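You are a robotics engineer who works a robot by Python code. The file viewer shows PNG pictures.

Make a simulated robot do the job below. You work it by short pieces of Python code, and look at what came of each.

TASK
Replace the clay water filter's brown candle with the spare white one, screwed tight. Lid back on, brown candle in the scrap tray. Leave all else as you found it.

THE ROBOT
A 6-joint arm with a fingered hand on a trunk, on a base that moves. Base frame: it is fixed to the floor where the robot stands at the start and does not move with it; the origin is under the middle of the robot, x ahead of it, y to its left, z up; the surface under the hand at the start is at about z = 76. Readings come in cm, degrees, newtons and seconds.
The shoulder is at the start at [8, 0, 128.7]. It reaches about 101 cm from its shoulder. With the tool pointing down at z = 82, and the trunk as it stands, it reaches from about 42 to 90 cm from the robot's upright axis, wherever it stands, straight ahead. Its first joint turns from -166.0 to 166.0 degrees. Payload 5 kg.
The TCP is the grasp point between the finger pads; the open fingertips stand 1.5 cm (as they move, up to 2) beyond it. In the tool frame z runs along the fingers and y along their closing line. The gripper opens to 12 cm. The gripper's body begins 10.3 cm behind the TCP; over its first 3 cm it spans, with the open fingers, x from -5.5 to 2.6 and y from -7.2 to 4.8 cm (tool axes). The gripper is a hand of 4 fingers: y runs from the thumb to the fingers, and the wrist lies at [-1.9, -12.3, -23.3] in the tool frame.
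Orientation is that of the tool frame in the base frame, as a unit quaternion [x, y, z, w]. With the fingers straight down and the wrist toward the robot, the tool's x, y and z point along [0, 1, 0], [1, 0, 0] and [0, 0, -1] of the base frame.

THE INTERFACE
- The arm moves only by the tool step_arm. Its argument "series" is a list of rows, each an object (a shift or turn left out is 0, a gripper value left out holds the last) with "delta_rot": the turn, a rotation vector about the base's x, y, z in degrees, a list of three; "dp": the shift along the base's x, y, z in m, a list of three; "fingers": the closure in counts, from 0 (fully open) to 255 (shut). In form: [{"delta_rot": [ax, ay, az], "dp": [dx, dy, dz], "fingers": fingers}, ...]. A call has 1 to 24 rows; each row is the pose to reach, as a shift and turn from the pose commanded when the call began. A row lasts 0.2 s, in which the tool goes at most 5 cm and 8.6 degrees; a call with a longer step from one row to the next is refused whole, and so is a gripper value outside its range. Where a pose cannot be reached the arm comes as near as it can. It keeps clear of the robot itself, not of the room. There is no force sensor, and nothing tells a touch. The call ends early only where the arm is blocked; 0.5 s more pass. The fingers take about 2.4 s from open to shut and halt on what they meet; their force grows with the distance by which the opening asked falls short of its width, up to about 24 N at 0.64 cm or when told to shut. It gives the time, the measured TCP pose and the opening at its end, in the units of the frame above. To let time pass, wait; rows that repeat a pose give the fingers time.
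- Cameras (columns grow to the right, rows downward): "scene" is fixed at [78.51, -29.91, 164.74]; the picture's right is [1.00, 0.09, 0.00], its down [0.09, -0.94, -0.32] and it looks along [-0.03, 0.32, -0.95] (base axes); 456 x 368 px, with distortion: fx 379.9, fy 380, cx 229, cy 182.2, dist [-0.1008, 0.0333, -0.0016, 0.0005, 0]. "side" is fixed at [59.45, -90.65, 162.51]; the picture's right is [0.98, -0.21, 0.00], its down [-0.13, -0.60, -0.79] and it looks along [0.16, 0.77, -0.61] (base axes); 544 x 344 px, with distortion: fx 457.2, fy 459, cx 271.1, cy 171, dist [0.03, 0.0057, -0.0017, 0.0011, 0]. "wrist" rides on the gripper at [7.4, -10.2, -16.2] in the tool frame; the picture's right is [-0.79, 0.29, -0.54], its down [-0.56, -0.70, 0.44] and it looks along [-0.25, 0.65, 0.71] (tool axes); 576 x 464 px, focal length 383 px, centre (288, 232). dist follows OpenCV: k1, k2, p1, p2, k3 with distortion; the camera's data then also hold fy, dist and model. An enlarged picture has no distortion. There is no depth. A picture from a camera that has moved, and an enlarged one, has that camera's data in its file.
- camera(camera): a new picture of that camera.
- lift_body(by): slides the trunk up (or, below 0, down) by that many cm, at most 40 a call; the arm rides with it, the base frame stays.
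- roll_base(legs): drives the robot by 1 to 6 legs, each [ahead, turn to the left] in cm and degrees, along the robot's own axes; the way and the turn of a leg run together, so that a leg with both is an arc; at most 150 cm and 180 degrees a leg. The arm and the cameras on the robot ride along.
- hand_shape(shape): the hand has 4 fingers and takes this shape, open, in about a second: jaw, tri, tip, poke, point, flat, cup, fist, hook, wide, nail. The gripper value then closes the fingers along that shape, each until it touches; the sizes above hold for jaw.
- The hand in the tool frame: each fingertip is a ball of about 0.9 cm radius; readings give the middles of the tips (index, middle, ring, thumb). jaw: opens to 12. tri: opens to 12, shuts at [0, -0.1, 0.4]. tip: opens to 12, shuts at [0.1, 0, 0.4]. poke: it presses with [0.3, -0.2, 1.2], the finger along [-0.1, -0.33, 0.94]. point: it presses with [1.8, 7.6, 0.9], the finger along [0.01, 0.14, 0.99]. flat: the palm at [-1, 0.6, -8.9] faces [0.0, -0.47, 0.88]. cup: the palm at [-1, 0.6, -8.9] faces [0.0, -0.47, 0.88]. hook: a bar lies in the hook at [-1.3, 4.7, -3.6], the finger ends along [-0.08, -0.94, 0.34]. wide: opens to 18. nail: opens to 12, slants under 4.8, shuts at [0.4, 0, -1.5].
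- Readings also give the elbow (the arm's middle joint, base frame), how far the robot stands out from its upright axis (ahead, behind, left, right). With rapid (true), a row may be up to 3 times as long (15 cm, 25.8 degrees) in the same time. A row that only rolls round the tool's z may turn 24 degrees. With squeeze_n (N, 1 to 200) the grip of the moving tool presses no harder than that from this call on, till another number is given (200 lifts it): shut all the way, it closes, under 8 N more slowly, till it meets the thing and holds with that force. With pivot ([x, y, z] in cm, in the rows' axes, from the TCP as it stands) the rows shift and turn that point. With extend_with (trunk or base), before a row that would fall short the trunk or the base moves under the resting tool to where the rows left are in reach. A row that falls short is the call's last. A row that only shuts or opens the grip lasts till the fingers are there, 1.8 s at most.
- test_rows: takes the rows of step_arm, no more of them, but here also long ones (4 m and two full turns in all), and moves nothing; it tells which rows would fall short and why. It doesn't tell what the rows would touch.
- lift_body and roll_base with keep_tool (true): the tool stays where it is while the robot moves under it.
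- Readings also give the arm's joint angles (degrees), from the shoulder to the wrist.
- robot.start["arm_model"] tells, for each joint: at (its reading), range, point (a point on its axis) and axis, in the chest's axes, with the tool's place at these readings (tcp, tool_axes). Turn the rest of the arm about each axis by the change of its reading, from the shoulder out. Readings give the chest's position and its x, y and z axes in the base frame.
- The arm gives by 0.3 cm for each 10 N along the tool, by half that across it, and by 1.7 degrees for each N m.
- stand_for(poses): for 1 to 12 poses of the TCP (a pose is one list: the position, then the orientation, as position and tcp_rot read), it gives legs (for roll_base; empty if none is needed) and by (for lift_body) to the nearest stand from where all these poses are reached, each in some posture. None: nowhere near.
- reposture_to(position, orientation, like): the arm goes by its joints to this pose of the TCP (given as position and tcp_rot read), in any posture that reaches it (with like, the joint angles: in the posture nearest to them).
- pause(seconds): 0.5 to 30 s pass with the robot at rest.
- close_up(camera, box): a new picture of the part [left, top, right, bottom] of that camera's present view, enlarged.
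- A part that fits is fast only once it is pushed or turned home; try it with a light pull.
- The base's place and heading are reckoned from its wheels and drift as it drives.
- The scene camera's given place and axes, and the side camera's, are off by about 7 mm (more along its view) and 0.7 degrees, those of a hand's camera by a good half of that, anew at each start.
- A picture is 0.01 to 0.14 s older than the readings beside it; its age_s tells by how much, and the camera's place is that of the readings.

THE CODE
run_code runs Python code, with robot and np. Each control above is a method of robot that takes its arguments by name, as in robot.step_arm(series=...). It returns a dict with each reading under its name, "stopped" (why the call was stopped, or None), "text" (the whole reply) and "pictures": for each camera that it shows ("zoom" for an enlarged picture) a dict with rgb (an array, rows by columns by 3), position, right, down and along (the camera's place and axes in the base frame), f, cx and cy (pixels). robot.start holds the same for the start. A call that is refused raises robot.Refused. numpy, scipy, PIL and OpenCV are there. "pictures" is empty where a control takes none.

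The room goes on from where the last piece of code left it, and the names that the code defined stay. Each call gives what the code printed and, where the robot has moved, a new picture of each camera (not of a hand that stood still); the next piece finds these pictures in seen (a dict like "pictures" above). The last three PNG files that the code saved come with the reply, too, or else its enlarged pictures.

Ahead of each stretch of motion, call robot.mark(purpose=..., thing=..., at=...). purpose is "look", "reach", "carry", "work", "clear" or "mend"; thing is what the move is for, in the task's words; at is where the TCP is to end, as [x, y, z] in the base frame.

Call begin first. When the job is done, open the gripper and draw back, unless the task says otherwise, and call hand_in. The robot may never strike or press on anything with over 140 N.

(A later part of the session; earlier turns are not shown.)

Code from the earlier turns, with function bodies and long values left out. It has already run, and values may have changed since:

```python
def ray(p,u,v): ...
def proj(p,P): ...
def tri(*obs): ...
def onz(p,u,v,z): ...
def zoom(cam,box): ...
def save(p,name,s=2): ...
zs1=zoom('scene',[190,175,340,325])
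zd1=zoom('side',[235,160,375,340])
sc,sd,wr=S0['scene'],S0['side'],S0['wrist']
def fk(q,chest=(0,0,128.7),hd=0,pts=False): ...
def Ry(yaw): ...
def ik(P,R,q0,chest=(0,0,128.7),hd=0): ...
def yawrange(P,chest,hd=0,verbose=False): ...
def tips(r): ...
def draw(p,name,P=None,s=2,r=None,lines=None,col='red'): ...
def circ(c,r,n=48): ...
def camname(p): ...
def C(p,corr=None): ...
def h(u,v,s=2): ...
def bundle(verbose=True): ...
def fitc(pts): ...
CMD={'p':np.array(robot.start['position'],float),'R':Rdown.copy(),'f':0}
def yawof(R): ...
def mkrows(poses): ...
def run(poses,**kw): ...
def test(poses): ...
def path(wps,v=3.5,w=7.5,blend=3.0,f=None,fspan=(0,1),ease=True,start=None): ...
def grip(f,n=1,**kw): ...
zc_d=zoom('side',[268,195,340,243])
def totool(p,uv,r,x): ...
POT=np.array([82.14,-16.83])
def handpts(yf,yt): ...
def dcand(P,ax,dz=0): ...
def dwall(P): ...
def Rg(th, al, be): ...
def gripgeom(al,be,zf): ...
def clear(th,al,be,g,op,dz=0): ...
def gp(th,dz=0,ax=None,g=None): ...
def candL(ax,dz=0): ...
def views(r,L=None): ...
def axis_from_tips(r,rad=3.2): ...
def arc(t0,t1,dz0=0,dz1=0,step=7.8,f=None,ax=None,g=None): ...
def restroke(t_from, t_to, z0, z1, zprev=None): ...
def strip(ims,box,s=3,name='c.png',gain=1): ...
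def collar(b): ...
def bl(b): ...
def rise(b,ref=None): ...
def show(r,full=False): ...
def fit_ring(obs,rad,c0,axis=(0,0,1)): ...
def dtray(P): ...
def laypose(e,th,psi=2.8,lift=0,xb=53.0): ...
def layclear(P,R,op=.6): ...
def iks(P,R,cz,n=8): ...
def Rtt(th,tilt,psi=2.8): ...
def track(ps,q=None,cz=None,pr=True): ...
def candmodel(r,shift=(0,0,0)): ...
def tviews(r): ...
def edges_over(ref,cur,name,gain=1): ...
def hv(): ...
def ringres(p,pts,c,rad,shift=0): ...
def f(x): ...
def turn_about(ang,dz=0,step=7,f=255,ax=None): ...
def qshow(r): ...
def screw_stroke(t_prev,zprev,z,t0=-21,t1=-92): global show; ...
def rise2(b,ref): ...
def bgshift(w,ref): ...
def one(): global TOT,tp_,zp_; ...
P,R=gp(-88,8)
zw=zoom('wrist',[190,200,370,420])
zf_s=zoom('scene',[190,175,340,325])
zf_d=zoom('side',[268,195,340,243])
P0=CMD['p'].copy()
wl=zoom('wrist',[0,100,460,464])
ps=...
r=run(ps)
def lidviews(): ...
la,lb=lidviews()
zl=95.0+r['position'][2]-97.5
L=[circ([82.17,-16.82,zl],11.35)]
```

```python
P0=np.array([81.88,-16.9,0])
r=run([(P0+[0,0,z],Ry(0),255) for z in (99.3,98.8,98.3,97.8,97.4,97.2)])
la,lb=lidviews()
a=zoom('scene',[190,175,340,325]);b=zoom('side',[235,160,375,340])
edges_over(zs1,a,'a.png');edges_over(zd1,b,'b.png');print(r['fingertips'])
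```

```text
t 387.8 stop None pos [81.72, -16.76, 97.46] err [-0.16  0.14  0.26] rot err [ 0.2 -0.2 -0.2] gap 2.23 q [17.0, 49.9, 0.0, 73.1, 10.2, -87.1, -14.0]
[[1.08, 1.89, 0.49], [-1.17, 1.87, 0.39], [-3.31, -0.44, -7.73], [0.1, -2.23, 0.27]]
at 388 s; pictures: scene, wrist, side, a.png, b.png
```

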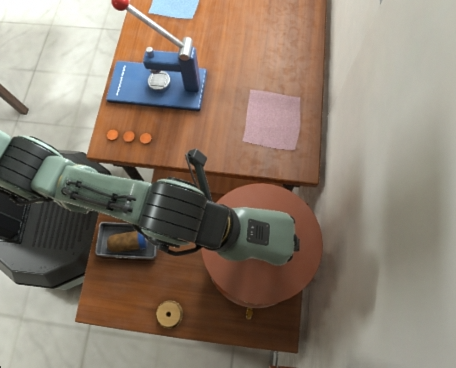

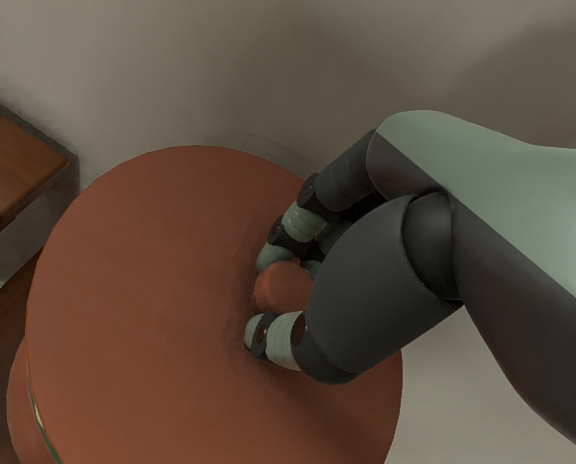

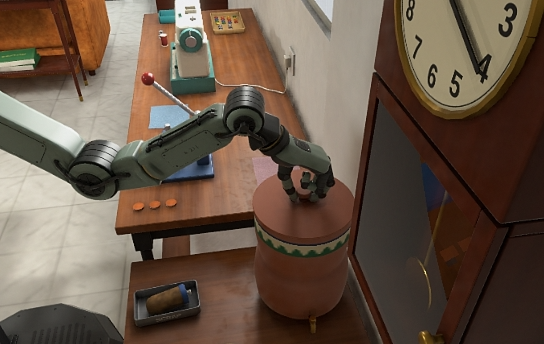

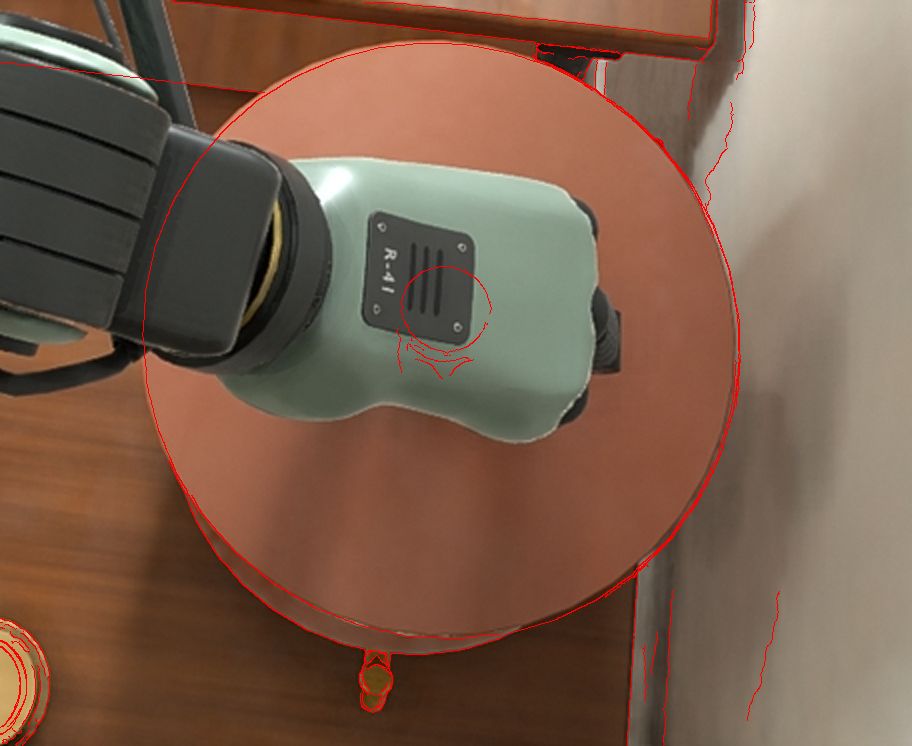

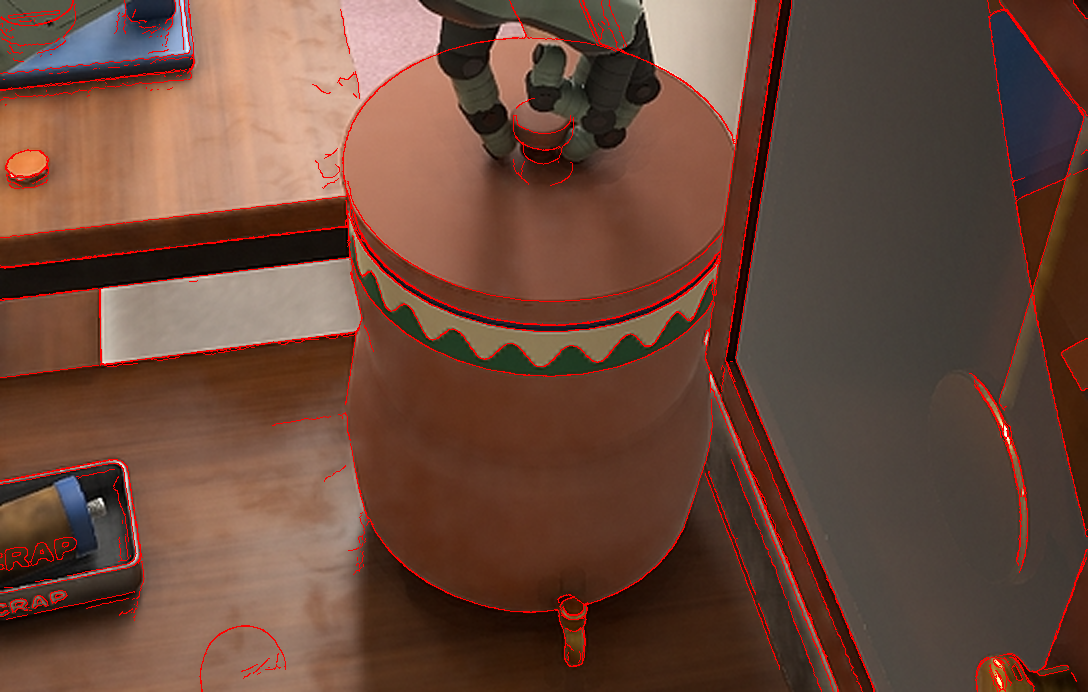

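```python
P0=np.array([82.0,-17.0,97.05])
r=run([(P0,Ry(0),255)])
robot.mark(purpose='clear',thing='lid',at=[72,-8,110])
r=grip(120)
ps=path([([82,-17,105],Ry(0)),([73,-8,110],Ry(0))],v=3.2,blend=2.5,f=0,fspan=(.3,1))
test(ps)
r=run(ps)
a=zoom('scene',[190,175,340,325]);b=zoom('side',[235,160,375,340])
edges_over(zs1,a,'a.png');edges_over(zd1,b,'b.png')
c=robot.camera(camera='scene')['pictures']['scene'];edges_over(sc,c,'c.png')
```

```text
t 388.2 stop None pos [81.74, -16.77, 97.46] err [-0.26  0.23  0.41] rot err [ 0.2 -0.2  0. ] gap 2.18 q [17.1, 50.0, 0.0, 73.0, 10.3, -87.0, -14.0]
t 390.1 stop None pos [81.84, -17.01, 97.31] err [-0.16 -0.01  0.26] rot err [-0.1 -0.4 -0.2] gap 6.75 q [17.1, 49.8, 0.0, 72.9, 10.2, -86.6, -14.2]
every row is in reach
fingertips at the last pose, as now bent (base frame): [[77.2, -6.9, 109.5], [77.3, -9.1, 109.6], [72.2, -11.3, 116.5], [68.7, -8.0, 109.7]]
t 392.8 stop None pos [73.16, -7.6, 109.97] err [ 0.16  0.4  -0.03] rot err [ 0.1 -0.1 -0.2] gap 11.55 q [10.3, 50.0, 0.0, 101.1, 6.7, -114.2, -5.3]
at 393 s; pictures: scene, wrist, side, a.png, b.png, c.png
```

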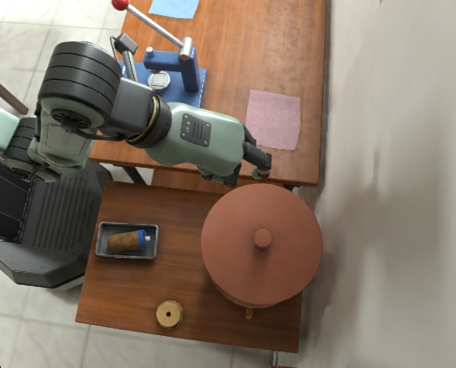

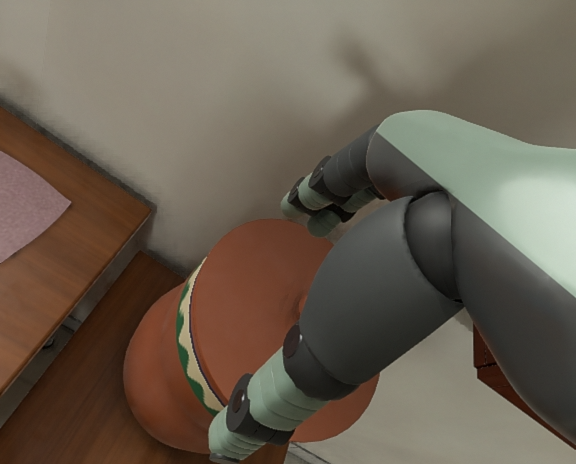

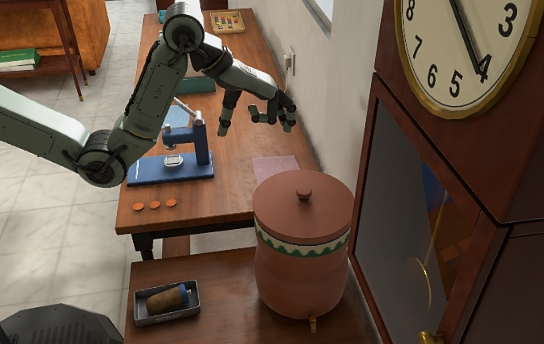

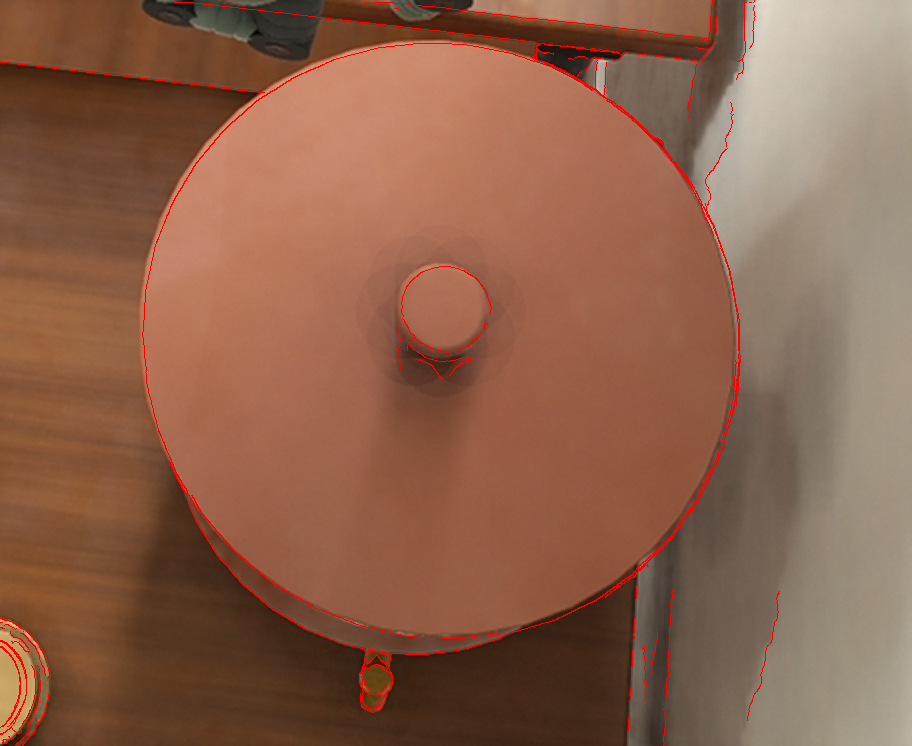

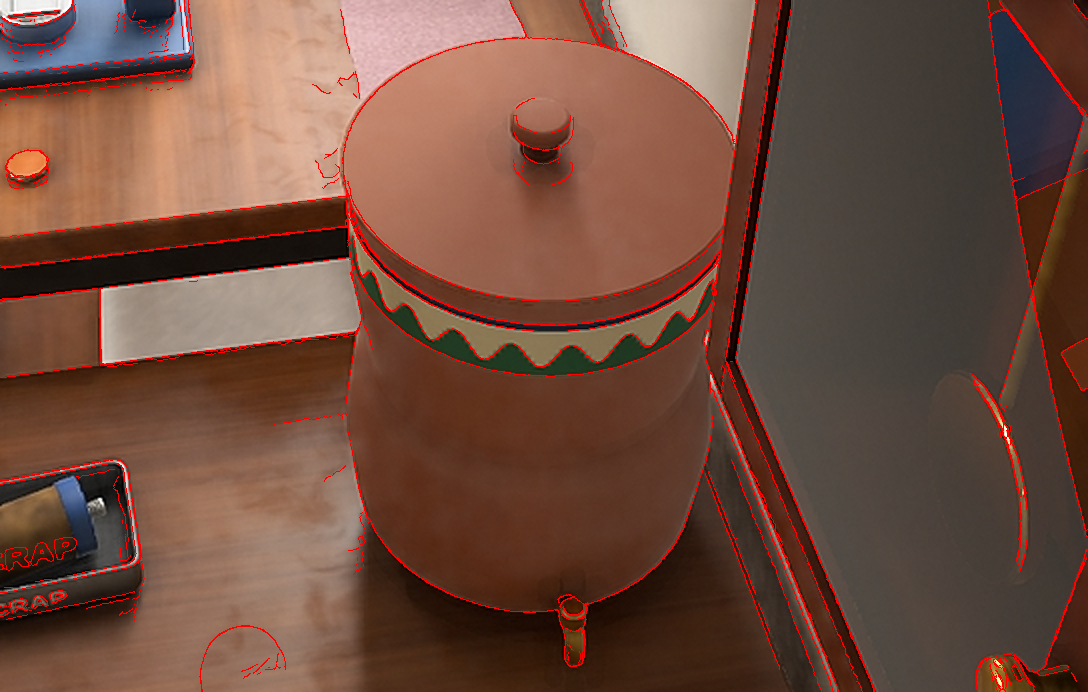

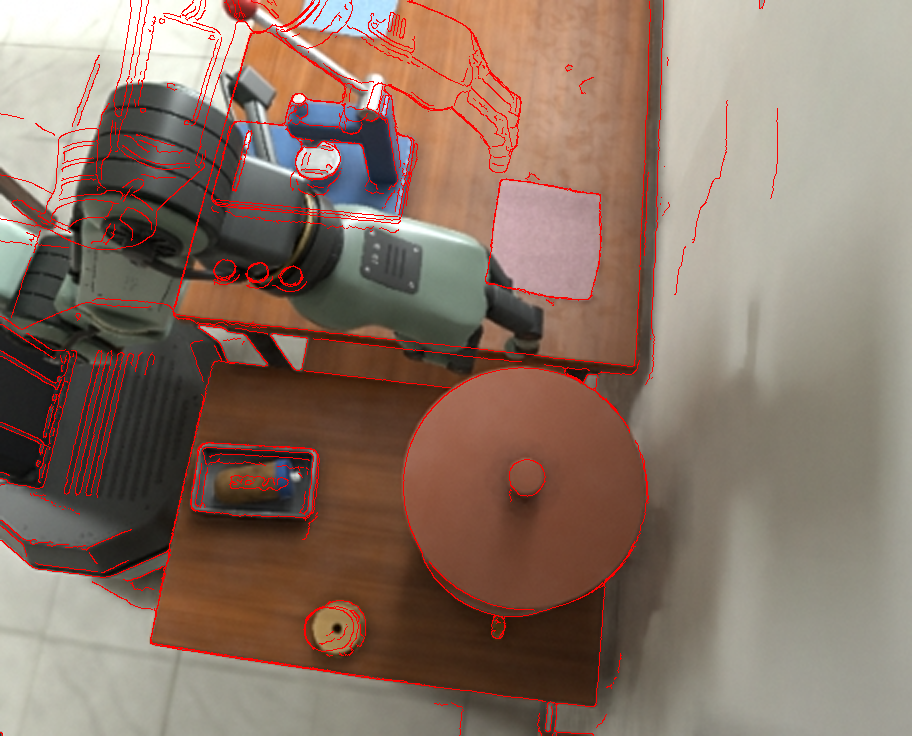

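Request:
hand_in()

```text
Handed in.
```

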